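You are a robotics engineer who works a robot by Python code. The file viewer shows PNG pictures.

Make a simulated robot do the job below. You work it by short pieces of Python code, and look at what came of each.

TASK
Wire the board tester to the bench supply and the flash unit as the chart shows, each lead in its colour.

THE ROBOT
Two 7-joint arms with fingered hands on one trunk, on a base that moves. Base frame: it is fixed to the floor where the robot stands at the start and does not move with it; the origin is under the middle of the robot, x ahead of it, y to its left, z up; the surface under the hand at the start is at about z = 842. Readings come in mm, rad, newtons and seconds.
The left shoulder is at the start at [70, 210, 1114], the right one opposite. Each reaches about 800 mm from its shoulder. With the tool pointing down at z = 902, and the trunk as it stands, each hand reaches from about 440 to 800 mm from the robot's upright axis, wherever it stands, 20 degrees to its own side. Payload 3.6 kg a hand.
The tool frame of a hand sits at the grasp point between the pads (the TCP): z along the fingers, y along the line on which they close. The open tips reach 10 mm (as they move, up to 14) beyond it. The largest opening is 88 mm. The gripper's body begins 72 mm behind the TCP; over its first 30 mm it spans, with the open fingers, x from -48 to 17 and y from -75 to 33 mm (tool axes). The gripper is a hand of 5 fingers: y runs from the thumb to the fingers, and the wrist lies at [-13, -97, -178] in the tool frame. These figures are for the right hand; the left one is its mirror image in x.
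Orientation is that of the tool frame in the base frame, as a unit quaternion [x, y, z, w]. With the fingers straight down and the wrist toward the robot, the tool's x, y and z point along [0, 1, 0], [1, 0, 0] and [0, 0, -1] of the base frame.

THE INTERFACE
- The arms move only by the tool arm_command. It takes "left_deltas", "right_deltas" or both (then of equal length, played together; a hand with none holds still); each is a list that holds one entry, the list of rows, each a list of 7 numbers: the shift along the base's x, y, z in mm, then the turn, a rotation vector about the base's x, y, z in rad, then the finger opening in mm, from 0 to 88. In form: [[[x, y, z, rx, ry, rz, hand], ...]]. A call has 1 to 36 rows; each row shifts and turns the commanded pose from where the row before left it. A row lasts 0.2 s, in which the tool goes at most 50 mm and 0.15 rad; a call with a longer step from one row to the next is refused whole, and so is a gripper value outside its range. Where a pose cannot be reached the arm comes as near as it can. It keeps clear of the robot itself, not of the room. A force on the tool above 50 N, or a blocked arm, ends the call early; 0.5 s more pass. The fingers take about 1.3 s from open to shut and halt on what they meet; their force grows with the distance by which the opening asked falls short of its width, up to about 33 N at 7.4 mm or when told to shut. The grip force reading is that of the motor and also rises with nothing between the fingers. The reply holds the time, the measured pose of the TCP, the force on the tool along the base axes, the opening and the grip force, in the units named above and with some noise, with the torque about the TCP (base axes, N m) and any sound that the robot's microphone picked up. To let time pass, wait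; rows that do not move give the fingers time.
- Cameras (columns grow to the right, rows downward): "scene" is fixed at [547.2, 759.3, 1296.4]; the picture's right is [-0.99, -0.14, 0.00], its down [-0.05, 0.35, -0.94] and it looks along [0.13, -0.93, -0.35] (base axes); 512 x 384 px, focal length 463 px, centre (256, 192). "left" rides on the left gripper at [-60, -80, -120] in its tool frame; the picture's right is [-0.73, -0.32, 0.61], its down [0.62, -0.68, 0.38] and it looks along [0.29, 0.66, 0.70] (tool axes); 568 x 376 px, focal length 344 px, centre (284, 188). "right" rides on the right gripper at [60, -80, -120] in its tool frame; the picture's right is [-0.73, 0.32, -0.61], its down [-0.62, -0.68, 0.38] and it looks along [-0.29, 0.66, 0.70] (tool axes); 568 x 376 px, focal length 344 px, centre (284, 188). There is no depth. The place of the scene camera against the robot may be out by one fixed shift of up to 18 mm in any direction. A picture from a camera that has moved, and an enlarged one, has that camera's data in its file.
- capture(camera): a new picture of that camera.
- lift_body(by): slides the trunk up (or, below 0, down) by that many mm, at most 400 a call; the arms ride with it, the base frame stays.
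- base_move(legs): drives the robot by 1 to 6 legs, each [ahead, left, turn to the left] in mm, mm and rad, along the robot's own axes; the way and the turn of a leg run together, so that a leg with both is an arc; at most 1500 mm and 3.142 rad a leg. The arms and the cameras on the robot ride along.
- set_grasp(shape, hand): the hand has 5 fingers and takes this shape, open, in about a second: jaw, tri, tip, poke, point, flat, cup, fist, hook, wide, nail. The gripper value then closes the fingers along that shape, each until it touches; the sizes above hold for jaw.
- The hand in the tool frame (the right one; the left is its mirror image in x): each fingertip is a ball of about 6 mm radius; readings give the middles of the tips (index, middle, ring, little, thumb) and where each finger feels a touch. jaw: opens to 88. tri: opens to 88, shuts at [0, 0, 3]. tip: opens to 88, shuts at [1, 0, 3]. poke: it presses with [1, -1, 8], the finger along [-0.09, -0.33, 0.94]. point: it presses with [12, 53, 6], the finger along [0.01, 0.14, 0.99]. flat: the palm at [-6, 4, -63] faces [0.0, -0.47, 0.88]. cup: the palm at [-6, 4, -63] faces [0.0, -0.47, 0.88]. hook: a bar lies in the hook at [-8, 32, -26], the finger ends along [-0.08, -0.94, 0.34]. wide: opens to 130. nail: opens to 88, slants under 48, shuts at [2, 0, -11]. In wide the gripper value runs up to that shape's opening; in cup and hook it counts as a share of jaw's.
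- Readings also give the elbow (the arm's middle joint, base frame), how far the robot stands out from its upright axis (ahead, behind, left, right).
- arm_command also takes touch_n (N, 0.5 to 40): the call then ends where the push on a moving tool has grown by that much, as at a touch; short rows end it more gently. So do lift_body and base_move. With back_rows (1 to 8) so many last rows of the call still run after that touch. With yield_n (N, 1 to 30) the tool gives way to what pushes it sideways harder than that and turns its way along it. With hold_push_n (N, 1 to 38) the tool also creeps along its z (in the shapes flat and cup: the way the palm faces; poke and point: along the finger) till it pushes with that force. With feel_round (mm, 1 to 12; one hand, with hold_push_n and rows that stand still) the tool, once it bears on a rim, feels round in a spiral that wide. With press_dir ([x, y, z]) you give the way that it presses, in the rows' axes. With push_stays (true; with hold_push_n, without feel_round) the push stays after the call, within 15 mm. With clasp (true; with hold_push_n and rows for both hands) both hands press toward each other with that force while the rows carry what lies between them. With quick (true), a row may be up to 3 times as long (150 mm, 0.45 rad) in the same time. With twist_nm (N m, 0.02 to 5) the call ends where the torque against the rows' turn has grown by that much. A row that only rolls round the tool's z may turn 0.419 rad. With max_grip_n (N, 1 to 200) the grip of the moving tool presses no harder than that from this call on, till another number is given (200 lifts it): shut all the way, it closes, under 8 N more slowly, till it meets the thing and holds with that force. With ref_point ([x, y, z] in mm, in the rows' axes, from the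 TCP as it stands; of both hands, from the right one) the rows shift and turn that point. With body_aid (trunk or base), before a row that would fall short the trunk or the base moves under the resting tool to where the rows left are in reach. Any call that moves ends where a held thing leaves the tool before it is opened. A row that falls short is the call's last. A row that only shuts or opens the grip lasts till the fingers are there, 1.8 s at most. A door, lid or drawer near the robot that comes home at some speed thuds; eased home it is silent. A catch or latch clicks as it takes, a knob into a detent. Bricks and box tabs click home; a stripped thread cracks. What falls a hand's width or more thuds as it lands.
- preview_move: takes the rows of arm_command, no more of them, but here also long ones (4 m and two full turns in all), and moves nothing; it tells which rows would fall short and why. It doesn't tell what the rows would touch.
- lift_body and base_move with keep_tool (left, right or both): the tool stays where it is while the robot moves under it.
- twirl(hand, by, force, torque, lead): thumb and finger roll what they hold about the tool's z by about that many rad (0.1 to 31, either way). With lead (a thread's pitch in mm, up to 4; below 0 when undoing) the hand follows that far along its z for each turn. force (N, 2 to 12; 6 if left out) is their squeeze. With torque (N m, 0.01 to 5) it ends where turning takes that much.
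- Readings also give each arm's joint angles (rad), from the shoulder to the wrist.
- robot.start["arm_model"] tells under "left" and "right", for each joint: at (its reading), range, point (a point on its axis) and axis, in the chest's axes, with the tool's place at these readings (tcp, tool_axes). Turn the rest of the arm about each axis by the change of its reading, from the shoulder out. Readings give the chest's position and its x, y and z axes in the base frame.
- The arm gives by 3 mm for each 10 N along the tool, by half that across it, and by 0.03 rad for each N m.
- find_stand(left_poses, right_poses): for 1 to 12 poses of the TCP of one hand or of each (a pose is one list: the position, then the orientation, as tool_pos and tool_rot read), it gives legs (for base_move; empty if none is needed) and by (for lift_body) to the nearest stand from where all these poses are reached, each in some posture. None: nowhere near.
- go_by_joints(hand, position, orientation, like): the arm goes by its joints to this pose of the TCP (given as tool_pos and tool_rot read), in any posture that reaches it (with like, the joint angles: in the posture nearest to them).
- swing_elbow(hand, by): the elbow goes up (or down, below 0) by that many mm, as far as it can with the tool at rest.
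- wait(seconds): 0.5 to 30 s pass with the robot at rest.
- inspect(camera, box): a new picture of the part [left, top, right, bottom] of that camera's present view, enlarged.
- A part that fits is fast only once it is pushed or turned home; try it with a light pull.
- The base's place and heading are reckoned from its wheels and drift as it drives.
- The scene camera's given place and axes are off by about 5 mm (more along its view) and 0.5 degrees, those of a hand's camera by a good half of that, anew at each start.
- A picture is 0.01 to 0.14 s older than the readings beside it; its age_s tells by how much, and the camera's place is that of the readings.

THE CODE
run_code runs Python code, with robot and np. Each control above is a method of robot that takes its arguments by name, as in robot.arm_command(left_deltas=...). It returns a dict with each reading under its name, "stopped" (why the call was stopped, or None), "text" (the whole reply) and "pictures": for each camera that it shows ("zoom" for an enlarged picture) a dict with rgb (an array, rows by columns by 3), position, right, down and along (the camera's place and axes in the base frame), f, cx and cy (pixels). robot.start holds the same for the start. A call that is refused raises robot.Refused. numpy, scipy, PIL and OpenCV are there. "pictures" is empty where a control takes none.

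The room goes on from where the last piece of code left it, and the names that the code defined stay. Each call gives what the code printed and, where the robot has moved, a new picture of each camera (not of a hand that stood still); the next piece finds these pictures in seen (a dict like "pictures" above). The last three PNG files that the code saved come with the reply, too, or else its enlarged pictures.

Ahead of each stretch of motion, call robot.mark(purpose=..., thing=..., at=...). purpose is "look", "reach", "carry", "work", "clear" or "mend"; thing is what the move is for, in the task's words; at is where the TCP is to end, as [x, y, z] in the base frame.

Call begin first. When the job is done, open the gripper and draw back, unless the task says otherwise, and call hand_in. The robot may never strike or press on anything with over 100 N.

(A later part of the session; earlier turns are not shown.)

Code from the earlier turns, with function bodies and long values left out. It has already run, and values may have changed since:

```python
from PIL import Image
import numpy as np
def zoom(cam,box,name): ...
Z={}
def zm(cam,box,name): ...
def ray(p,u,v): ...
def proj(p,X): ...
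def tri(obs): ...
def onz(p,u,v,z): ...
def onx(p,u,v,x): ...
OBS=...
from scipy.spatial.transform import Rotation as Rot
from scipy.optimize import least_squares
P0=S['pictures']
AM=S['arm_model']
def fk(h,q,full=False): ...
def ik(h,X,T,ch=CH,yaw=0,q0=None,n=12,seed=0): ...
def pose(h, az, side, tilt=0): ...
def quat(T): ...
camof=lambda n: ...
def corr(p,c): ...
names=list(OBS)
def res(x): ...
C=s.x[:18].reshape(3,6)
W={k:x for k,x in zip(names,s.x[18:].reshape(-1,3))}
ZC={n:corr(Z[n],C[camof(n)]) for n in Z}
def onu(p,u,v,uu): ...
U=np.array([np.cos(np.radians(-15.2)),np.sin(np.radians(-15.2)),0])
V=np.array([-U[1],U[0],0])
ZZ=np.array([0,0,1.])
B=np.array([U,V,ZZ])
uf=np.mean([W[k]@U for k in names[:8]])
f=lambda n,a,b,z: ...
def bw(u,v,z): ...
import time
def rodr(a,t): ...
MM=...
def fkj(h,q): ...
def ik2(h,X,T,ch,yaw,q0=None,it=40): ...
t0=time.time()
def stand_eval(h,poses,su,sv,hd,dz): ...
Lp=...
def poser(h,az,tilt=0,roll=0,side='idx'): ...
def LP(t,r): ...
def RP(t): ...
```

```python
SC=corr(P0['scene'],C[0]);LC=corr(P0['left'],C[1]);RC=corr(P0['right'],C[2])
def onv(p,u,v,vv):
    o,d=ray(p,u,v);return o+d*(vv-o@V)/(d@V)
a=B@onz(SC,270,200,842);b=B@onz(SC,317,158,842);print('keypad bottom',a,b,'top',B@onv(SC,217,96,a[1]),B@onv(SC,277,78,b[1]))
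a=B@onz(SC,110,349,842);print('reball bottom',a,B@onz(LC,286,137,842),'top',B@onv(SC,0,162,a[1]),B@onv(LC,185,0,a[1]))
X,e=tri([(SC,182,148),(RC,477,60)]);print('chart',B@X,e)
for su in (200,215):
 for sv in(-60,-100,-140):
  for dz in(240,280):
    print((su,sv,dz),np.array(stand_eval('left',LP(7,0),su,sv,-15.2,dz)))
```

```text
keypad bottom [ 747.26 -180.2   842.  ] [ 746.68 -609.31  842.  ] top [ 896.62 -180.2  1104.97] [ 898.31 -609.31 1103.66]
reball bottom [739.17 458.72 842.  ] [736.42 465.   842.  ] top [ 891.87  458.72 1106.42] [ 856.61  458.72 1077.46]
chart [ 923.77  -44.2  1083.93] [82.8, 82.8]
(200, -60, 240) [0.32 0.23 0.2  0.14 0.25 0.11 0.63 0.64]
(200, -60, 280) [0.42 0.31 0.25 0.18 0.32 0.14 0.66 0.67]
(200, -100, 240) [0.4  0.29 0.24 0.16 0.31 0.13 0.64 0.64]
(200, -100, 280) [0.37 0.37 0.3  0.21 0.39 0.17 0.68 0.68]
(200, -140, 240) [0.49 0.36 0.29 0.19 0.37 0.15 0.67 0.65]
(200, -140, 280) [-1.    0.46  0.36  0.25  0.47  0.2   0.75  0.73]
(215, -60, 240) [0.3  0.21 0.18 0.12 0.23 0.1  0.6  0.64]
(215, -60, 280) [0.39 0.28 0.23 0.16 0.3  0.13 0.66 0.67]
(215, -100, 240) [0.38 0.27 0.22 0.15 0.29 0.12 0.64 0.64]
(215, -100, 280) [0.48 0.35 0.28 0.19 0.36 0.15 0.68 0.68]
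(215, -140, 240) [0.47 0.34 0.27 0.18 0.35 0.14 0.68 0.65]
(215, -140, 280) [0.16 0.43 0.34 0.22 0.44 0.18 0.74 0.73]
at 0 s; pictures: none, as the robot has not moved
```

```python
def show(r,keys=('time_s','stopped','robot x, y, heading','chest position')):
    print({k:r.get(k) for k in keys})
robot.mark(purpose='reach',thing='black lead',at=bw(726,320,853).tolist())
r=robot.lift_body(by=270,keep_tool='both');print(r['text'])
th=np.radians(-15.2);disp=bw(205,-120,0);leg=rodr(ZZ,-th/2)@disp/np.sinc(th/2/np.pi)
r=robot.base_move(legs=[[leg[0],leg[1],th]]);print(r['text']);last=r
```

```text
time_s: 4.8
left_tool_pos: [444.6, 198.0, 1120.4]
left_tool_rot: [0.708, 0.707, 0.0, 0.0]
left_ft_force: [0.4, -0.4, -0.5]
left_wrist_torque: [0.0, 0.0, -0.01]
left_opening: 87.8
left_grip_force: 0.0
left_shape: jaw
left_fingertips: [[-5.3, 48.6, 2.2], [8.4, 49.3, 2.6], [22.8, 49.7, -0.1], [35.7, 48.2, -15.7], [-0.7, -50.2, 1.8]]
left_joint angles: [1.847, 1.026, -2.213, 2.339, 0.679, -1.105, 1.607]
left_elbow: [246.8, 459.8, 1413.4]
right_tool_pos: [526.3, -177.7, 1129.5]
right_tool_rot: [0.707, 0.707, -0.001, -0.001]
right_ft_force: [-0.4, -0.6, 0.4]
right_wrist_torque: [0.0, 0.01, 0.0]
right_opening: 87.6
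right_grip_force: 0.0
right_shape: jaw
right_fingertips: [[5.1, 49.2, 2.2], [-8.6, 49.6, 3.2], [-22.4, 49.8, 0.1], [-35.4, 47.4, -15.7], [0.3, -50.5, 0.8]]
right_joint angles: [1.719, 0.876, -1.997, 2.03, 0.84, -1.061, 1.428]
right_elbow: [286.0, -432.1, 1401.3]
trunk travel left (down, up): [-920.0, 20.0]
robot x, y, heading: [0.2, -0.0, 0.0]
stands out: [591.0, 267.0, 532.0, 501.0]
chest position: [4.2, -0.2, 1381.6]
chest axes: [[1.0, 0.0, -0.0027], [0.0, 1.0, -0.0001], [0.0027, 0.0001, 1.0]]
time_s: 7.5
left_tool_pos: [647.7, -94.0, 1119.7]
left_tool_rot: [0.795, 0.607, 0.0, -0.001]
left_ft_force: [0.0, -0.1, 0.0]
left_wrist_torque: [-0.01, 0.02, 0.02]
left_opening: 87.8
left_grip_force: 0.1
left_shape: jaw
left_fingertips: [[-5.3, 48.6, 2.2], [8.4, 49.3, 2.6], [22.8, 49.7, -0.1], [35.7, 48.2, -15.7], [-0.7, -50.2, 1.8]]
left_joint angles: [1.847, 1.026, -2.213, 2.339, 0.679, -1.103, 1.607]
left_elbow: [525.7, 208.1, 1417.1]
right_tool_pos: [628.8, -477.4, 1131.2]
right_tool_rot: [0.795, 0.607, -0.001, 0.001]
right_ft_force: [0.5, 0.5, 0.3]
right_wrist_torque: [0.0, 0.0, -0.02]
right_opening: 87.6
right_grip_force: 0.2
right_shape: jaw
right_fingertips: [[5.1, 49.2, 2.2], [-8.6, 49.6, 3.2], [-22.4, 49.8, 0.1], [-35.4, 47.4, -15.7], [0.3, -50.5, 0.8]]
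right_joint angles: [1.719, 0.876, -1.995, 2.032, 0.84, -1.061, 1.428]
right_elbow: [331.0, -660.3, 1403.1]
trunk travel left (down, up): [-918.0, 22.0]
robot x, y, heading: [164.9, -172.7, -0.271]
stands out: [590.0, 267.0, 533.0, 500.0]
chest position: [170.6, -169.1, 1382.6]
chest axes: [[0.9649, -0.2624, -0.0018], [0.2624, 0.9649, -0.0007], [0.0019, 0.0002, 1.0]]
at 7 s; pictures: scene, right, left
```

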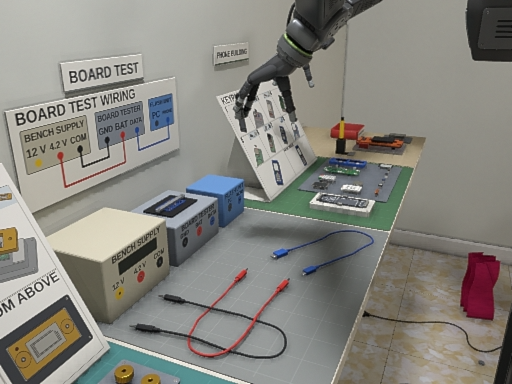

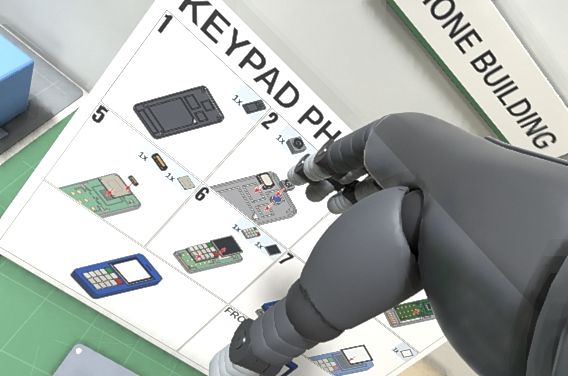

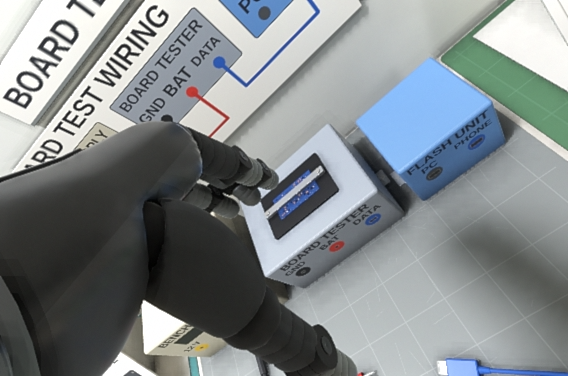

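```python
import cv2
from scipy.ndimage import map_coordinates,gaussian_filter
from scipy.optimize import minimize
def projN(p,X):
    d=np.asarray(X,float)-p['position'];z=d@p['along']
    return np.stack([p['cx']+p['f']*(d@p['right'])/z,p['cy']+p['f']*(d@p['down'])/z],-1)
def samp(img,uv):
    return np.stack([map_coordinates(img[...,c],[uv[...,1]-.5,uv[...,0]-.5],order=1,mode='nearest') for c in range(3)],-1)
def find_disc(p,X,R=9.,rng=8,Vv=None):
    Vv=V if Vv is None else Vv
    img=gaussian_filter(p['rgb'].astype(float),(1,1,0));t=np.linspace(0,2*np.pi,72,endpoint=False)
    ring=np.outer(np.cos(t),Vv)+np.outer(np.sin(t),ZZ)
    def sc(a,b,R,w=.5):
        c=X+a*Vv+b*ZZ
        d=samp(img,projN(p,c+ring*(R-w)))-samp(img,projN(p,c+ring*(R+w)))
        m=np.median(d,0);m=m/(np.linalg.norm(m)+1e-9)
        return np.mean(np.sqrt(np.clip(d@m,0,None)))
    g=np.arange(-rng,rng+.1,.7)
    best=max((sc(a,b,R,.9),a,b) for a in g for b in g)
    s=minimize(lambda x:-sc(*x,w=.3),[best[1],best[2],R],method='Nelder-Mead',options=dict(initial_simplex=np.array([best[1],best[2],R])+np.r_[np.zeros((1,3)),np.eye(3)*.4],xatol=.02,fatol=.001))
    return projN(p,X+s.x[0]*Vv+s.x[1]*ZZ),s.x,-s.fun
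def zat(cam,X,half,base=None,name=None):
    base=base if base is not None else robot.capture(camera=cam)['pictures'][cam]
    u,v=proj(base,X);H,Wd=base['rgb'].shape[:2];hw=half;hh=half*H/Wd
    u=np.clip(u,hw,Wd-hw);v=np.clip(v,hh,H-hh)
    p=robot.inspect(camera=cam,box=[int(u-hw),int(v-hh),int(u+hw),int(v+hh)])['pictures']['zoom']
    if name: Image.fromarray(p['rgb']).save(name+'.png')
    return p
for n,k in(('s_sup','4.2'),('l_sup','4.2'),('r_tes','BAT'),('r_data','DATA'),('r_fl','PHONE'),('s_tes','GND')):
    print(n,k,find_disc(ZC[n],W[k],9,2))
z=zoom('left',[270,195,410,290],'a');Z['l1_tes']=z
z=zoom('left',[410,120,505,190],'b');Z['l1_fl']=z
for n,ks in(('l1_tes',('GND','BAT','DATA')),('l1_fl',('PC','PHONE'))):
    for k in ks: print(k,proj(Z[n],W[k]),find_disc(Z[n],W[k],9,10))
```

```text
s_sup 4.2 (array([263.18, 196.61]), array([ 0.37,  0.09, 10.05]), np.float64(7.512728084491164))
l_sup 4.2 (array([273.83, 203.07]), array([ 0.05, -0.08, 10.  ]), np.float64(7.191152442873118))
r_tes BAT (array([284.98, 184.43]), array([-0.32,  0.2 , 10.01]), np.float64(6.633112072907486))
r_data DATA (array([250.95, 225.29]), array([-0.13,  0.15, 10.13]), np.float64(8.013974502857776))
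r_fl PHONE (array([286.93, 272.96]), array([ 1.48, -0.15,  8.55]), np.float64(3.260192433175012))
s_tes GND (array([ 84.05, 237.83]), array([-0.01, -0.02, 10.05]), np.float64(7.3096188583302535))
GND [145.28 303.79] (array([138.36, 303.33]), array([0.82, 2.79, 9.94]), np.float64(6.555426583955084))
BAT [279.57 204.45] (array([271.32, 204.03]), array([1.23, 3.14, 9.91]), np.float64(5.550767421120933))
DATA [424.4   97.09] (array([414.64,  97.  ]), array([1.77, 3.39, 9.99]), np.float64(5.231503690895228))
PC [174.5  289.05] (array([159.96, 288.29]), array([2.15, 3.69, 9.97]), np.float64(6.717229781886096))
PHONE [403.02 120.29] (array([386.21, 119.3 ]), array([2.68, 4.13, 9.95]), np.float64(5.309039682643008))
at 7 s; pictures: a.png, b.png
```

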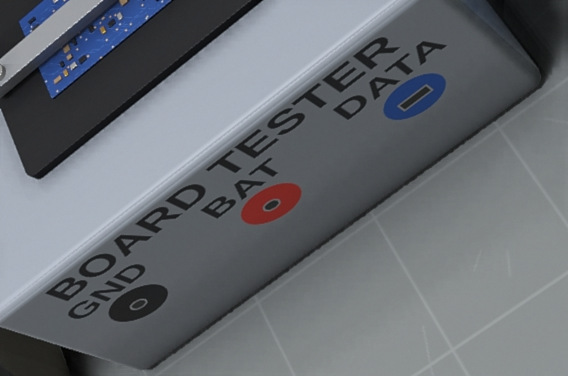

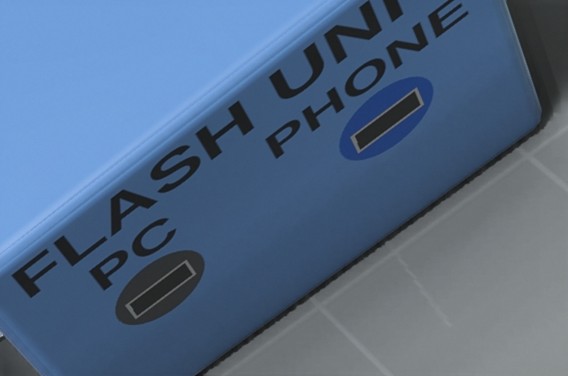

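```python
from scipy.spatial.transform import Slerp
from scipy.interpolate import PchipInterpolator
def cur(h,r=None):
    r=r or last
    return np.array(r[h+'_tool_pos'],float),Rot.from_quat(r[h+'_tool_rot']).as_matrix()
def mkrows(h,wps,op,start=None,vmax=42,wmax=.125,nmin=2,op0=None):
    # smooth path through waypoints [(X,T),...], eased at both ends
    X0,T0=start if start is not None else cur(h)
    Xs=np.array([X0]+[w[0] for w in wps]);Ts=Rot.from_matrix(np.array([T0]+[w[1] for w in wps]))
    seg=np.array([max(np.linalg.norm(Xs[i+1]-Xs[i])/vmax,(Ts[i+1]*Ts[i].inv()).magnitude()/wmax,1e-3) for i in range(len(wps))])
    s=np.r_[0,np.cumsum(seg)];fx=PchipInterpolator(s,Xs);fr=Slerp(s,Ts)
    n=max(nmin,int(np.ceil(s[-1]+(1.5 if s[-1]>1 else 0))))
    while True:
        w=np.minimum(1,np.minimum((np.arange(n)+1)/2.,(n-np.arange(n))/2.5));t=np.clip(np.r_[0,np.cumsum(w)]/w.sum()*s[-1],0,s[-1])
        P=fx(t);R=fr(t);dP=np.diff(P,axis=0);dR=(R[1:]*R[:-1].inv()).as_rotvec()
        if np.linalg.norm(dP,axis=1).max()<49 and np.linalg.norm(dR,axis=1).max()<.147:break
        n+=1
    ops=np.full(n,float(op)) if op0 is None else np.linspace(op0,op,n+1)[1:]
    return np.c_[dP,dR,ops].tolist()
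def brief(r,h):
    X,T=cur(h,r)
    print('t',r['time_s'],'stopped',r['stopped'],'uvz',B@X,'F',B@np.array(r[h+'_ft_force']),'open',r[h+'_opening'],'grip',r[h+'_grip_force'],'q',r[h+'_joint angles'])
    print('\n'.join(l for l in r['text'].split('\n') if not any(l.startswith(k) for k in('time_s','left_tool','right_tool','left_ft','right_ft','left_wrist','right_wrist','left_open','right_open','left_grip','right_grip','left_shape','right_shape','left_joint','right_joint','left_elbow','right_elbow','trunk','robot x','stands','chest',('right' if h=='left' else 'left')+'_'))))
def run(h,rows,**kw):
    global last
    r=robot.arm_command(**{h+'_deltas':[rows]},**kw);last=r;brief(r,h);return r
def prev(h,rows):
    print(robot.preview_move(**{h+'_deltas':[rows]})['text'])
def camat(h,X,T):
    s=1 if h=='right' else -1
    return dict(position=X+T@np.array([60*s,-80,-120]),right=T@np.array([-.73,.32*s,-.61*s]),down=T@np.array([-.62*s,-.68,.38]),along=T@np.array([-.29*s,.66,.70]),f=344,cx=284,cy=188)
last=robot.set_grasp(shape='tri',hand='left');brief(last,'left')
for X,az in((bw(640,290,990),-45),(bw(660,300,960),-35),(bw(690,315,930),-20),(bw(715,320,900),-13)):
    c=camat('left',X,poser('left',az,7));print(B@X,az,B@c['position'],{k:proj(c,W[k]).round() for k in('12V','4.2','COM','GND','blk1tip','blk1tail','blk2tip')})
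rows=mkrows('left',[(bw(660,300,960),poser('left',-35,7)),(bw(715,320,900),poser('left',-13,7)),(bw(724,320,855),poser('left',-13,7))],36)
print(len(rows));prev('left',rows)
```

```text
t 8.4 stopped None uvz [ 652.27   78.36 1120.2 ] F [0.15 0.97 0.1 ] open 86.3 grip 0.1 q [1.847, 1.026, -2.213, 2.337, 0.679, -1.103, 1.607]
left_fingertips: [[-7.2, 48.7, 2.0], [7.1, 49.9, 2.9], [21.5, -5.7, -42.2], [29.9, -7.4, -48.1], [-0.7, -50.2, 1.8]]
[640. 290. 990.] -45 [ 639.23  198.25 1116.42] {'12V': array([355., 117.]), '4.2': array([410., 128.]), 'COM': array([481., 143.]), 'GND': array([648., 177.]), 'blk1tip': array([418., 179.]), 'blk1tail': array([390., 229.]), 'blk2tip': array([335., 160.])}
[660. 300. 960.] -35 [ 675.17  209.51 1086.42] {'12V': array([369., 108.]), '4.2': array([428., 131.]), 'COM': array([511., 162.]), 'GND': array([727., 245.]), 'blk1tip': array([430., 189.]), 'blk1tail': array([388., 243.]), 'blk2tip': array([342., 152.])}
[690. 315. 930.] -20 [ 728.08  231.52 1056.42] {'12V': array([384., 113.]), '4.2': array([443., 162.]), 'COM': array([531., 235.]), 'GND': array([807., 463.]), 'blk1tip': array([431., 228.]), 'blk1tail': array([366., 278.]), 'blk2tip': array([349., 155.])}
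[715. 320. 900.] -13 [ 762.97  241.78 1026.42] {'12V': array([356., 112.]), '4.2': array([407., 178.]), 'COM': array([486., 281.]), 'GND': array([773., 654.]), 'blk1tip': array([393., 248.]), 'blk1tail': array([316., 295.]), 'blk2tip': array([324., 153.])}
16
every row is in reach
left fingertips at the last pose, as now bent (base frame): [[798.0, 165.0, 854.0], [785.0, 169.0, 852.0], [754.0, 119.0, 895.0], [744.0, 120.0, 899.0], [769.0, 70.0, 854.0]]
at 8 s; pictures: scene
```

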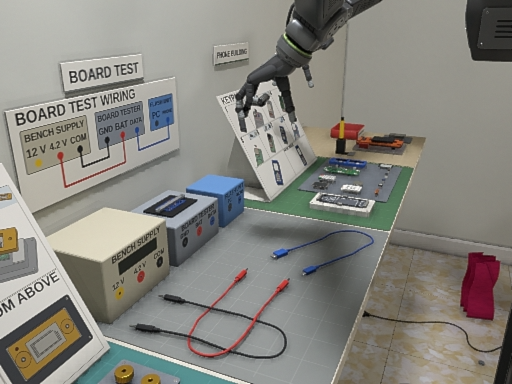

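```python
robot.mark(purpose='reach',thing='black lead, inner plug',at=bw(724,320,853).tolist())
run('left',mkrows('left',[(bw(662,300,955),poser('left',-33,7))],32,op0=86));
print(last['text'])
```

```text
t 12.2 stopped None uvz [661.4  298.04 956.8 ] F [-0.97 -0.99  0.4 ] open 31.5 grip 0.1 q [1.318, 1.108, -2.101, 1.763, 0.583, -1.197, 2.468]
left_fingertips: [[-7.1, 22.4, 3.0], [7.2, 21.2, 4.2], [20.6, -5.7, -47.1], [30.4, -7.3, -51.9], [-0.4, -22.7, 3.3]]
left joints allow a turn about the tool's z of: [1.571, -1.222]
time_s: 12.2
left_tool_pos: [716.4, 114.2, 956.8]
left_tool_rot: [0.282, 0.957, -0.019, 0.059]
left_ft_force: [-1.2, -0.7, 0.4]
left_wrist_torque: [0.04, 0.0, 0.01]
left_opening: 31.5
left_grip_force: 0.1
left_shape: tri
left_fingertips: [[-7.1, 22.4, 3.0], [7.2, 21.2, 4.2], [20.6, -5.7, -47.1], [30.4, -7.3, -51.9], [-0.4, -22.7, 3.3]]
left_joint angles: [1.318, 1.108, -2.101, 1.763, 0.583, -1.197, 2.468]
left_elbow: [504.2, 230.6, 1329.6]
right_tool_pos: [629.4, -479.2, 1130.7]
right_tool_rot: [0.795, 0.607, 0.0, 0.0]
right_ft_force: [-0.8, 0.0, 0.0]
right_wrist_torque: [0.06, -0.01, -0.01]
right_opening: 87.6
right_grip_force: 0.1
right_shape: jaw
right_fingertips: [[5.1, 49.2, 2.2], [-8.6, 49.6, 3.2], [-22.4, 49.8, 0.1], [-35.4, 47.4, -15.7], [0.3, -50.5, 0.8]]
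right_joint angles: [1.716, 0.876, -1.997, 2.03, 0.836, -1.059, 1.429]
right_elbow: [331.0, -660.3, 1403.1]
left joints allow a turn about the tool's z of: [1.571, -1.222]
trunk travel left (down, up): [-918.0, 22.0]
robot x, y, heading: [164.9, -172.7, -0.271]
stands out: [591.0, 267.0, 547.0, 500.0]
chest position: [170.7, -169.4, 1383.2]
chest axes: [[0.9649, -0.2625, -0.0026], [0.2625, 0.9649, -0.0005], [0.0027, -0.0003, 1.0]]
at 12 s; pictures: scene, left
```

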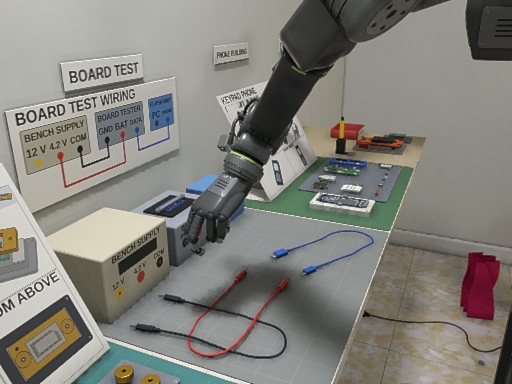

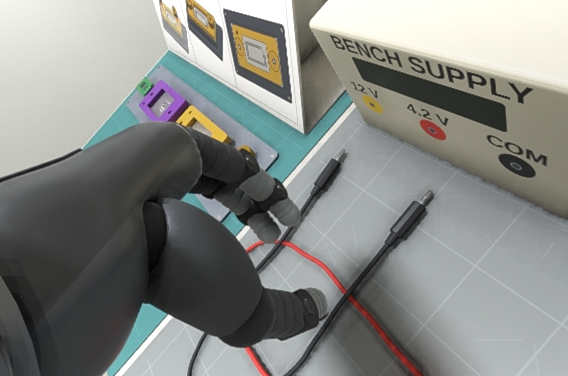

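```python
L2=seen['left'];R2=last
Z['l2_sup']=zoom('left',[355,75,545,200],'a')
Z['l2_b1']=zoom('left',[360,180,465,250],'b')
Z['l2_b2']=zoom('left',[280,140,380,206],'c')
for k in('12V','4.2','COM'):print(k,find_disc(Z['l2_sup'],W[k],10,8))
```

```text
12V (array([52.18, 89.19]), array([-0.34, -1.85, 10.04]), np.float64(4.573609716205295))
4.2 (array([232.  , 165.72]), array([-0.2 , -2.17, 10.08]), np.float64(6.760208502477295))
COM (array([482.52, 272.35]), array([-0.62, -2.4 , 10.1 ]), np.float64(9.24600279873949))
at 12 s; pictures: a.png, b.png, c.png
```

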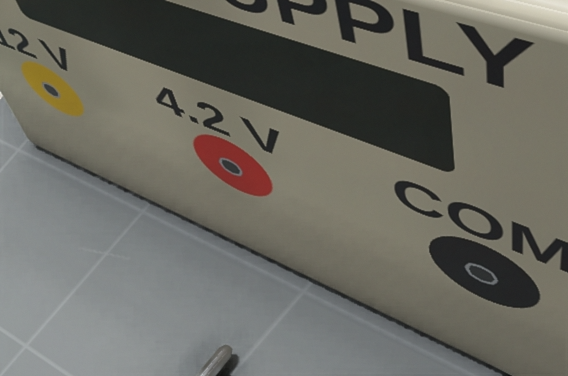

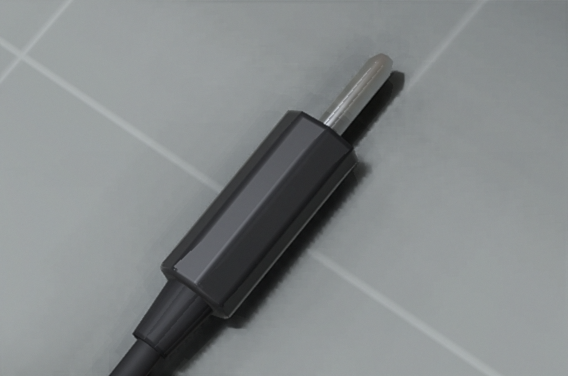

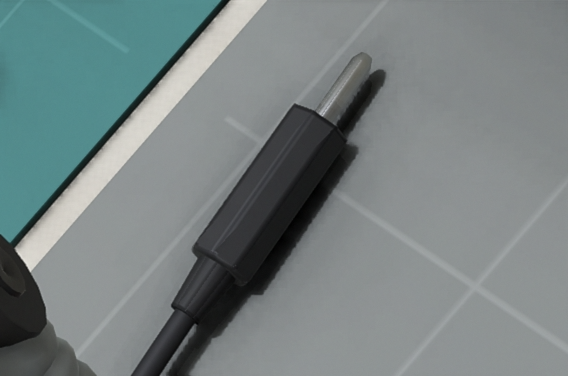

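```python
# observation store: (point, picture key, u, v, sigma_mm); META[key]=(camera, stand, shot)
META={n:({'s':'scene','l':'left','r':'right'}[n[0]],0,n[0]+'0') for n in Z if n[1]=='_'}
META.update(l1_tes=('left',1,'l1'),l1_fl=('left',1,'l1'),l2_sup=('left',1,'l2'),l2_b1=('left',1,'l2'),l2_b2=('left',1,'l2'))
SOCK=names[:8];OB=[]
for k in OBS:
    for n,u,v in OBS[k]:
        if k in SOCK:
            p=Z[n];uv,x,scv=find_disc(p,onu(p,u,v,uf),10,1)
            if abs(x[2]-10)<.3 and np.linalg.norm(x[:2])<.8 and not(n=='s_tes' and k=='PC'):u,v=uv
            OB.append((k,n,u,v,.15 if n!='s_boxes' else .5))
        else: OB.append((k,n,u,v,.7))
def addsock(n,ks,Wc=None,rng=8):
    for k in ks:
        uv,x,scv=find_disc(Z[n],(Wc or W)[k],10,rng);print(n,k,x,round(scv,1));OB.append((k,n,uv[0],uv[1],.15))
addsock('l1_tes',('GND','BAT','DATA'));addsock('l1_fl',('PC','PHONE'));addsock('l2_sup',('12V','4.2','COM'))
OB+=[('blk1tip','l2_b1',386,56,.4),('blk1tail','l2_b1',150,344,.5),('blk2tip','l2_b2',365,54,.4),('blk2tail','l2_b2',185,313,.5)]
PIV={0:np.zeros(3),1:np.array([164.9,-172.7,0])}
CAMS=['scene','left','right']
def campose(p,cc,st=None,piv=None,sh=None):
    M=np.array([p['right'],p['down'],p['along']]).T
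    pos=p['position']+M@cc[:3];M=M@Rot.from_rotvec(cc[3:]).as_matrix()
    if sh is not None: pos=pos+sh[:3];M=Rot.from_rotvec(sh[3:]).as_matrix()@M
    if st is not None:
        Rz=rodr(ZZ,st[2]);pos=Rz@(pos-piv)+piv+np.array([st[0],st[1],0]);M=Rz@M
    q=dict(p);q.update(position=pos,right=M[:,0],down=M[:,1],along=M[:,2]);return q
def BA(extra=None,verbose=True):
    global W,CC,ST,SH
    pts=sorted({o[0] for o in OB});shots=sorted({META[o[1]][2] for o in OB if META[o[1]][0]!='scene'});ns=max(PIV)
    X0=np.array([W[k] if k in W else tri([(o[1],o[2],o[3]) for o in OB if o[0]==k])[0] for k in pts])
    def unpack(x):
        CC=dict(zip(CAMS,x[:18].reshape(3,6)));i=18
        ST={0:np.zeros(3)};ST.update({s+1:x[i+3*s:i+3*s+3] for s in range(ns)});i+=3*ns
        SH=dict(zip(shots,x[i:i+6*len(shots)].reshape(-1,6)));i+=6*len(shots)
        return CC,ST,SH,dict(zip(pts,x[i:].reshape(-1,3)))
    def res(x):
        CC,ST,SH,X=unpack(x);r=[];cache={}
        for k,n,u,v,sg in OB:
            if n not in cache:
                c,s,sh=META[n];cache[n]=campose(Z[n],CC[c],ST[s],PIV[s],SH.get(sh))
            p=cache[n];r.append((proj(p,X[k])-[u,v])*np.linalg.norm(X[k]-p['position'])/p['f']/sg)
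        r+=[CC['scene'][:3]/9,CC['scene'][3:]/.006]
        for c in('left','right'):r+=[CC[c][:3]/2.,CC[c][3:]/.004]
        for s in range(1,ns+1):r.append((ST[s]-ST[s-1])/[5,5,.008])
        for s in shots:r.append(SH[s]/[.3,.3,.3,.001,.001,.001])
        zs=np.array([X[k][2] for k in SOCK]);r.append((zs-zs.mean())/.1)
        zs=np.array([X[k][2] for k in pts if k[:3] in('blk','red')]);r+=[(zs-zs.mean())/.6,[(zs.mean()-847.5)/2.]]
        if extra:r+=extra(CC,ST,SH,X)
        return np.concatenate(r)
    s=least_squares(res,np.r_[np.zeros(18+3*ns+6*len(shots)),X0.ravel()],x_scale='jac')
    CC,ST,SH,X=unpack(s.x);W.update(X)
    if verbose:
        print('cost',round(s.cost,1),'n',len(s.fun)-len(s.x))
        for c in CAMS:print(c,CC[c][:3],np.degrees(CC[c][3:]))
        for k in ST:print('stand',k,ST[k][:2],np.degrees(ST[k][2]))
        for k in SH:print(k,SH[k][:3],np.degrees(SH[k][3:]))
def toStand(X,s):
    st=ST[s];return rodr(ZZ,-st[2])@(X-PIV[s]-np.array([st[0],st[1],0]))+PIV[s]
BA()
Wc={k:toStand(W[k],1) for k in W}
for k in Wc:print(k,B@Wc[k])
```

```text
l1_tes GND [0.82 2.8  9.94] 6.6
l1_tes BAT [1.23 3.15 9.91] 5.6
l1_tes DATA [ 1.78  3.38 10.01] 5.2
l1_fl PC [2.15 3.7  9.97] 6.7
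l1_fl PHONE [2.68 4.14 9.95] 5.3
l2_sup 12V [-0.34 -1.85 10.04] 4.6
l2_sup 4.2 [-0.2  -2.17 10.08] 6.8
l2_sup COM [-0.62 -2.4  10.1 ] 9.2
cost 15.8 n 80
scene [4.31 6.1  2.22] [ 0.2  -0.34 -0.04]
left [ 2.21 -2.41 -0.39] [0.06 0.03 0.07]
right [ 0.51 -1.44 -0.02] [-0.06  0.01  0.18]
stand 0 [0. 0.] 0.0
stand 1 [-1.04 -1.1 ] 0.08342400039808738
l0 [-0.02 -0.01  0.06] [ 0.02 -0.02 -0.01]
l1 [-0.03 -0.05 -0.15] [-0.    0.03 -0.03]
l2 [0.03 0.04 0.09] [-0.   -0.01  0.03]
r0 [0.03 0.01 0.02] [ 0.01 -0.   -0.01]
12V [777.64 385.19 883.43]
4.2 [777.58 330.33 883.47]
COM [777.56 275.5  883.5 ]
GND [777.59 190.57 883.53]
BAT [777.58 135.61 883.52]
DATA [777.54  80.7  883.52]
PC [777.5   -3.43 883.44]
PHONE [777.45 -55.55 883.49]
blk1tip [752.54 320.39 846.61]
blk2tip [745.85 407.38 846.81]
red1tip [649.57 177.15 847.01]
red2tip [565.29 179.94 847.12]
Atip [625.47 115.02 847.03]
Ctip [550.14 152.73 846.8 ]
blk1front [740.65 319.66 847.02]
blk1tail [702.15 318.61 847.65]
blk2front [733.84 405.42 847.18]
blk2tail [696.38 399.49 847.65]
red1tail [652.41 227.57 846.6 ]
red2tail [571.48 230.13 847.04]
Atail [603.4   75.19 847.83]
at 12 s; pictures: none, as the robot has not moved
```

```python
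from PIL import ImageDraw
def cp(p,cam,stand=None):
    # corrected camera, in the reckoned frame of the present stand
    q=campose(p,CC[cam])
    if cam=='scene':
        Rz=rodr(ZZ,-ST[stand][2]);q['position']=toStand(q['position'],stand)
        for k in('right','down','along'):q[k]=Rz@q[k]
    return q
def overlay(p,tip,d,name,up=ZZ,pin=13,body=28,rel=9.5,R=6,ns=6,ph=0,extra=()):
    d=d/np.linalg.norm(d);a=np.cross(up,d);a/=np.linalg.norm(a);b=np.cross(d,a)
    im=Image.fromarray(p['rgb']).resize((p['rgb'].shape[1]*2,p['rgb'].shape[0]*2),Image.LANCZOS);dr=ImageDraw.Draw(im)
    def ring(s,R,n,ph=0):
        t=np.arange(n+1)*2*np.pi/n+ph;return tip-d*s+R*(np.outer(np.cos(t),a)+np.outer(np.sin(t),b))
    def ln(X,c):dr.line([tuple(x) for x in 2*projN(p,X)],fill=c,width=1)
    r1=ring(pin,R,ns,ph);r2=ring(pin+body,R,ns,ph);ln(r1,'yellow');ln(r2,'yellow')
    for i in range(ns):ln(np.array([r1[i],r2[i]]),'yellow')
    ln(ring(1.5,2,16),'lime');ln(ring(pin,2,16),'lime');ln(ring(pin+body+rel,2.5,16),'lime');ln(np.array([tip,tip-d*(pin+body+rel)]),'cyan')
    for X in extra:
        u,v=2*proj(p,X);dr.ellipse([u-3,v-3,u+3,v+3],outline='magenta')
    im.save(name+'.png')
for k,n,f in(('blk1','l2_b1','a'),('blk2','l2_b2','b')):
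    t=Wc[k+'tip'].copy();t[2]=847.1;d=t-Wc[k+'tail'];d[2]=0;print(np.degrees(np.arctan2(d[1],d[0])))
    overlay(cp(Z[n],'left'),t,d,f)
overlay(cp(Z['s_blk'],'scene',1),t,d,'c')
```

```text
-13.180204812363971
-6.134432043109898
at 12 s; pictures: a.png, b.png, c.png
```

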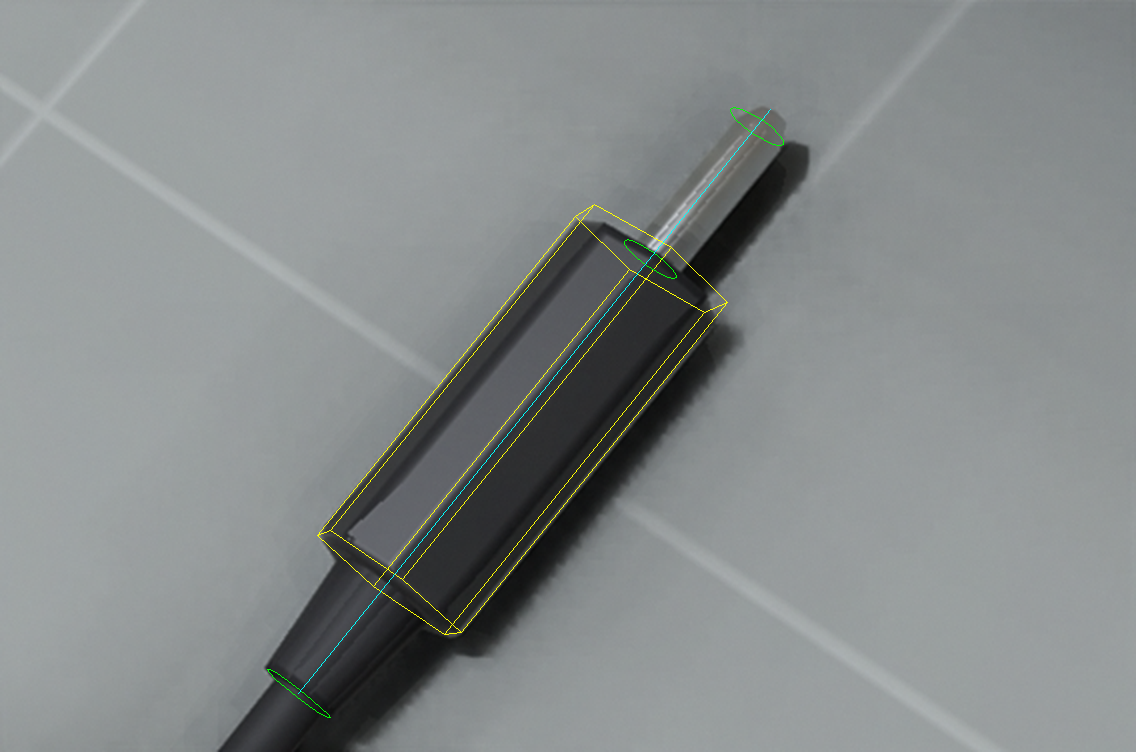

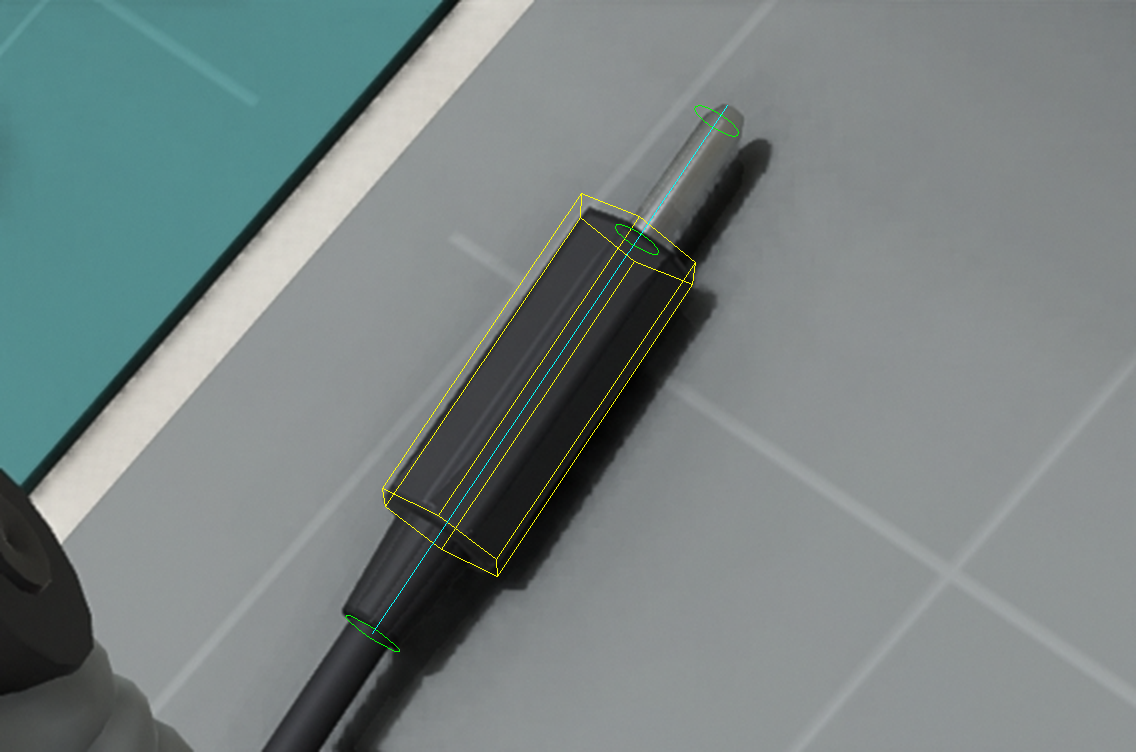

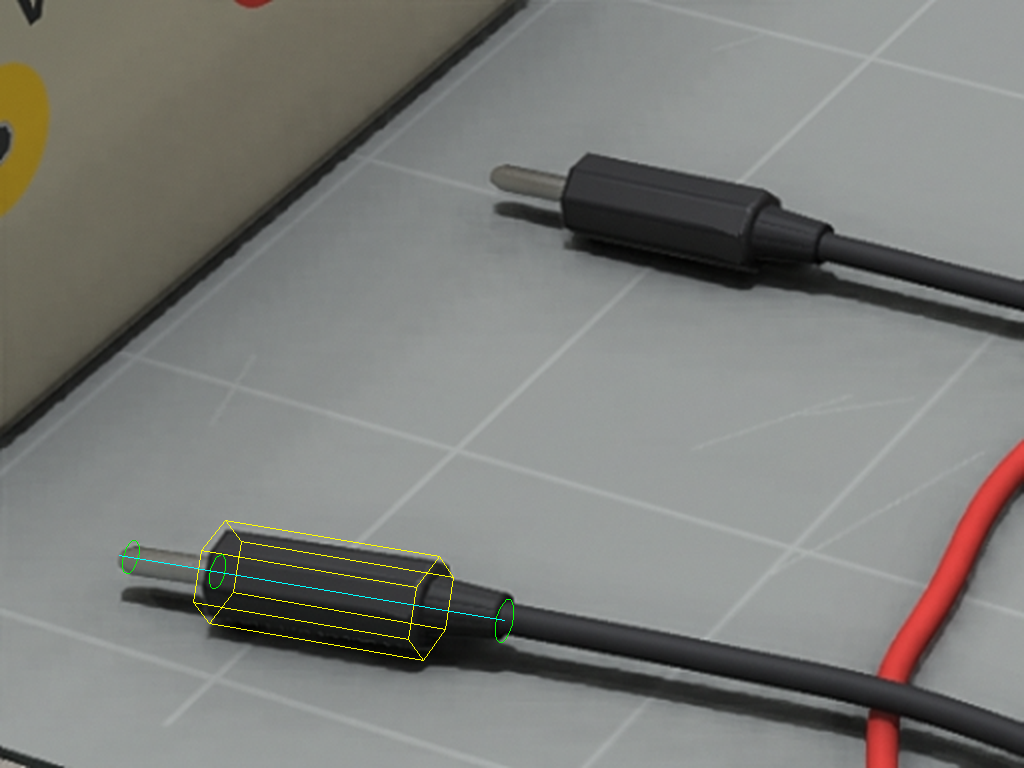

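```python
def dirv(az):a=np.radians(az);return np.array([np.cos(a),np.sin(a),0])
TILT=6
az=-13.2;G=Wc['blk1tip']-dirv(az)*30.3;G[2]=853;T=poser('left',az,TILT);print(B@G)
robot.mark(purpose='reach',thing='black lead, inner plug',at=G.tolist())
run('left',mkrows('left',[(G+ZZ*40-U*12,T),(G+ZZ*10,T)],28,vmax=30));
X,Tm=cur('left');print('err',B@(X-G),np.degrees(B@Rot.from_matrix(Tm@T.T).as_rotvec()))
Z['l3']=zoom('left',[230,130,420,330],'a')
```

```text
[722.26 319.33 853.  ]
t 14.1 stopped None uvz [720.77 321.32 862.3 ] F [0.43 0.32 0.4 ] open 28.8 grip 0.1 q [1.079, 0.693, -2.004, 0.995, 0.899, -1.068, 2.475]
left_fingertips: [[-7.1, 19.6, 3.3], [7.2, 19.7, 3.4], [21.4, -5.6, -46.3], [30.4, -7.3, -51.9], [-0.1, -20.0, 2.4]]
left joints allow a turn about the tool's z of: [1.571, -0.524]
err [-1.49  1.99  9.3 ] [ 0.13  0.02 -0.25]
at 14 s; pictures: scene, left, a.png
```

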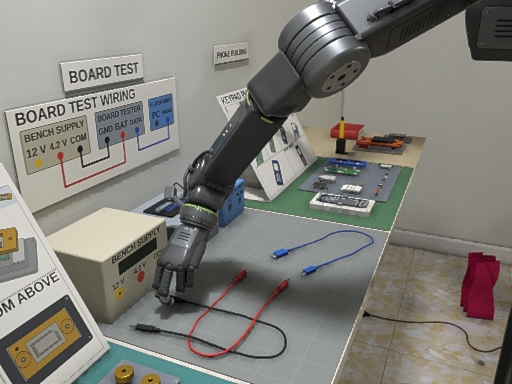

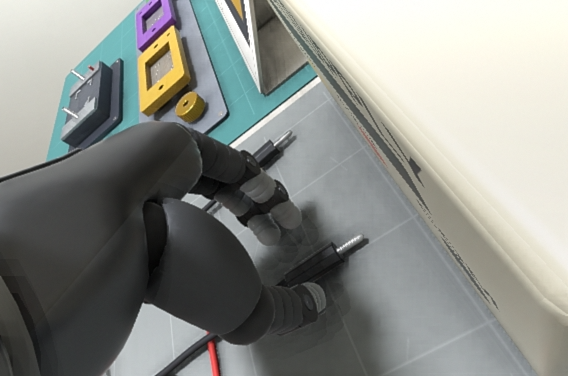

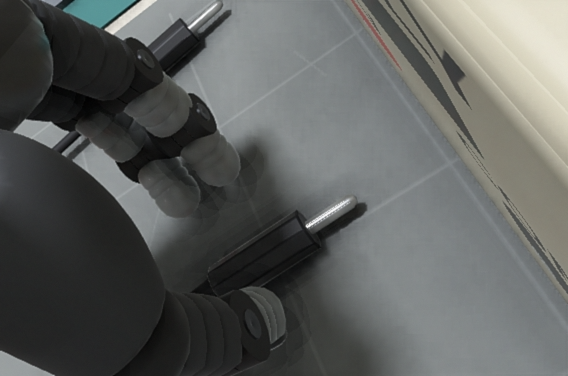

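```python
def tipsW(h,r=None):
    X,T=cur(h,r);return X+np.array((r or last)[h+'_fingertips'])@T.T
t=Wc['blk1tip'].copy();t[2]=847
overlay(cp(Z['l3'],'left'),t,dirv(-13.2),'a',R=5.4,ns=8,ph=np.pi/8,extra=tipsW('left'))
p=zoom('scene',[125,265,210,329],'b')
overlay(cp(p,'scene',1),t,dirv(-13.2),'b',R=5.4,ns=8,ph=np.pi/8,extra=tipsW('left'))
```

```text
at 14 s; pictures: a.png, b.png
```

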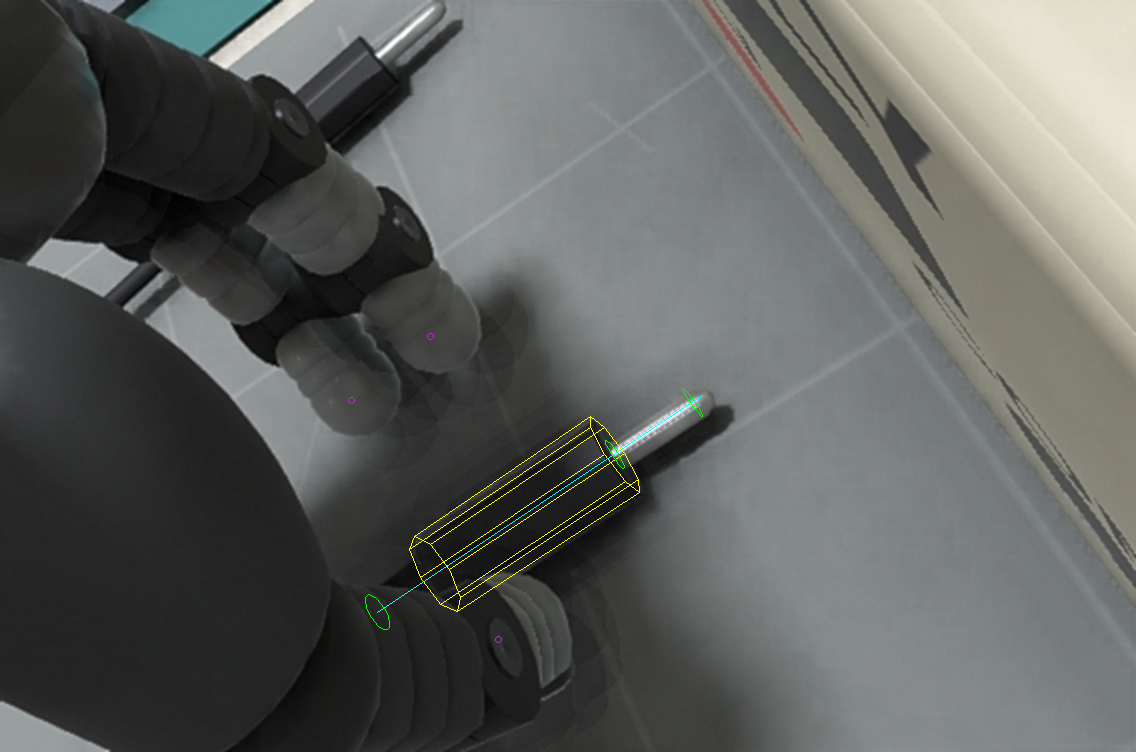

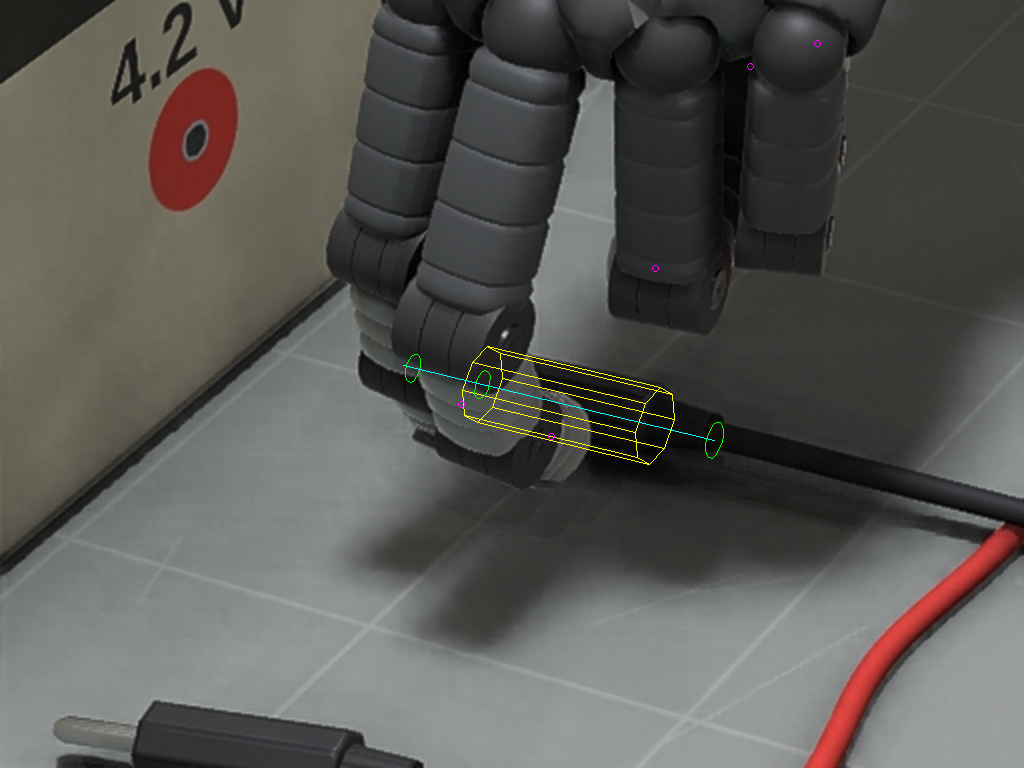

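```python
G=G+U*1.0-V*0.3
X,Tm=cur('left');d=G-X;rv=Rot.from_matrix(T@Tm.T).as_rotvec()
rows=[[d[0],d[1],-4,*rv,26],[0,0,-3,0,0,0,26],[0,0,-1.5,0,0,0,26],[0,0,-1.5,0,0,0,26],[0,0,-1.5,0,0,0,26],[0,0,-1,0,0,0,26]]
run('left',rows,touch_n=2);print(B@(cur('left')[0]-G));print((B@tipsW('left').T).T)
```

```text
t 15.8 stopped stopped in row 6 (left hand): the force on the tool changed by as much as was asked; the commanded pose now lies on the row's line, as far along as the tool got uvz [723.86 318.32 853.2 ] F [0.18 0.88 0.5 ] open 25.0 grip 0.0 q [1.066, 0.642, -2.032, 0.916, 0.941, -1.038, 2.468]
left_fingertips: [[-7.7, 19.0, 1.9], [7.9, 19.5, 3.3], [21.0, -5.4, -46.8], [29.5, -7.3, -51.5], [-0.4, -20.4, 3.1]]
left joints allow a turn about the tool's z of: [1.571, -0.524]
stopped in row 6 (left hand): the force on the tool changed by as much as was asked; the commanded pose now lies on the row's line, as far along as the tool got
[ 0.6  -0.71  0.2 ]
[[730.94 337.63 852.18]
 [715.56 337.52 849.17]
 [698.35 311.72 897.54]
 [689.49 309.44 901.32]
 [725.41 297.98 850.08]]
at 16 s; pictures: scene, left
```

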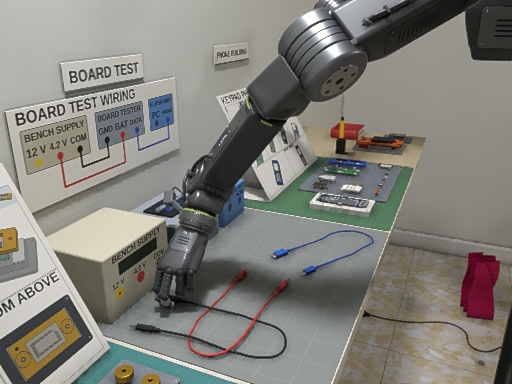

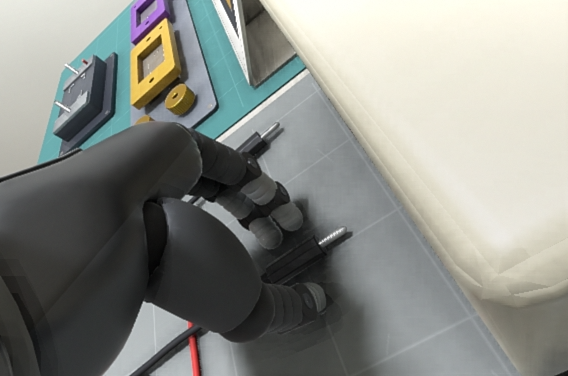

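```python
run('left',[[0,0,0,0,0,0,0]],max_grip_n=20);print((B@tipsW('left').T).T)
p=zoom('left',[230,180,380,320],'a')
```

```text
t 17.3 stopped None uvz [723.63 317.64 854.2 ] F [ 0.63 -0.04  3.2 ] open 4.7 grip 15.5 q [1.068, 0.644, -2.032, 0.92, 0.939, -1.038, 2.47]
left_mean force: [-0.1, 0.02, 0.84]
left_fingertips: [[-6.1, 8.2, 2.6], [7.0, 7.5, 3.4], [21.3, -5.6, -50.6], [29.8, -7.8, -53.7], [0.1, -7.8, 2.4]]
left_touch: [[-5.9, 5.8, 4.9], [7.9, 5.3, 3.8], -, -, [-0.4, -4.9, 4.3]]
left joints allow a turn about the tool's z of: [1.571, -0.524]
[[729.63 326.09 852.26]
 [716.73 324.87 850.1 ]
 [697.42 310.89 902.29]
 [688.74 308.33 904.48]
 [724.1  309.86 851.79]]
at 17 s; pictures: scene, left, a.png
```

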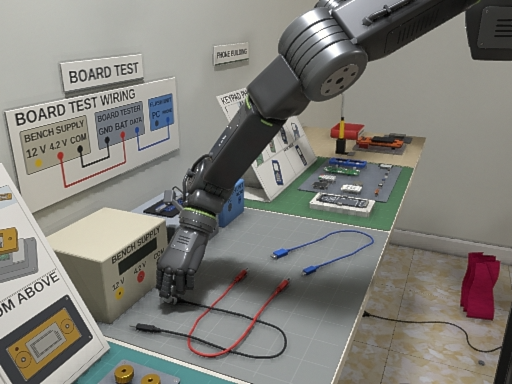

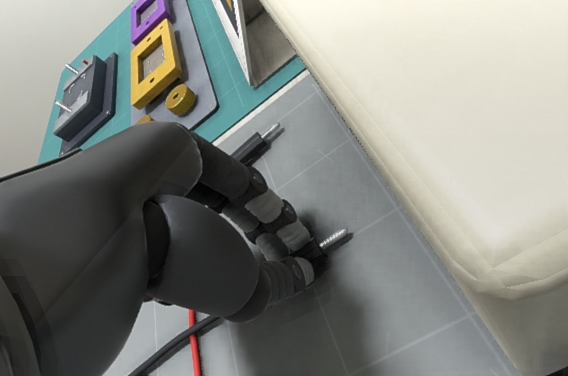

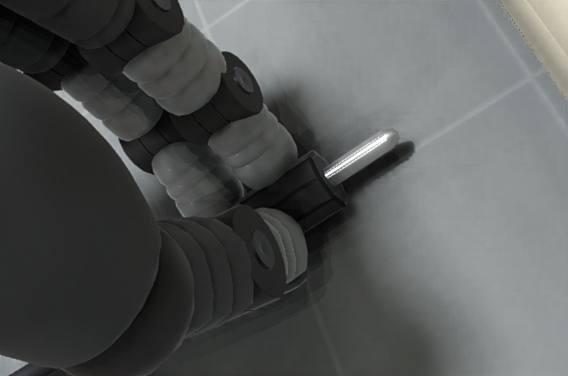

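```python
robot.mark(purpose='carry',thing='black lead plug to GND',at=(Wc['GND']-U*18+ZZ*6).tolist())
run('left',[[0,0,4,0,0,0,0],[*(-U*3+ZZ*8),0,0,0,0],[*(-U*3+ZZ*8),0,0,0,0]]);
p=zoom('left',[255,200,365,290],'a');ps=zoom('scene',[130,255,215,319],'b')
```

```text
t 18.6 stopped stopped in row 3 (left hand): the held thing left the tool; the commanded pose is now the measured one uvz [719.57 319.23 867.8 ] F [ 0.53  0.35 -0.6 ] open 0.2 grip 14.0 q [1.101, 0.696, -2.026, 1.019, 0.915, -1.08, 2.494]
left_fingertips: [[-7.3, 3.8, 4.6], [6.7, 2.5, 3.1], [21.0, -5.9, -47.2], [31.0, -6.6, -51.6], [0.5, -5.0, 3.1]]
left joints allow a turn about the tool's z of: [1.571, -0.698]
stopped in row 3 (left hand): the held thing left the tool; the commanded pose is now the measured one
at 19 s; pictures: scene, left, a.png, b.png
```

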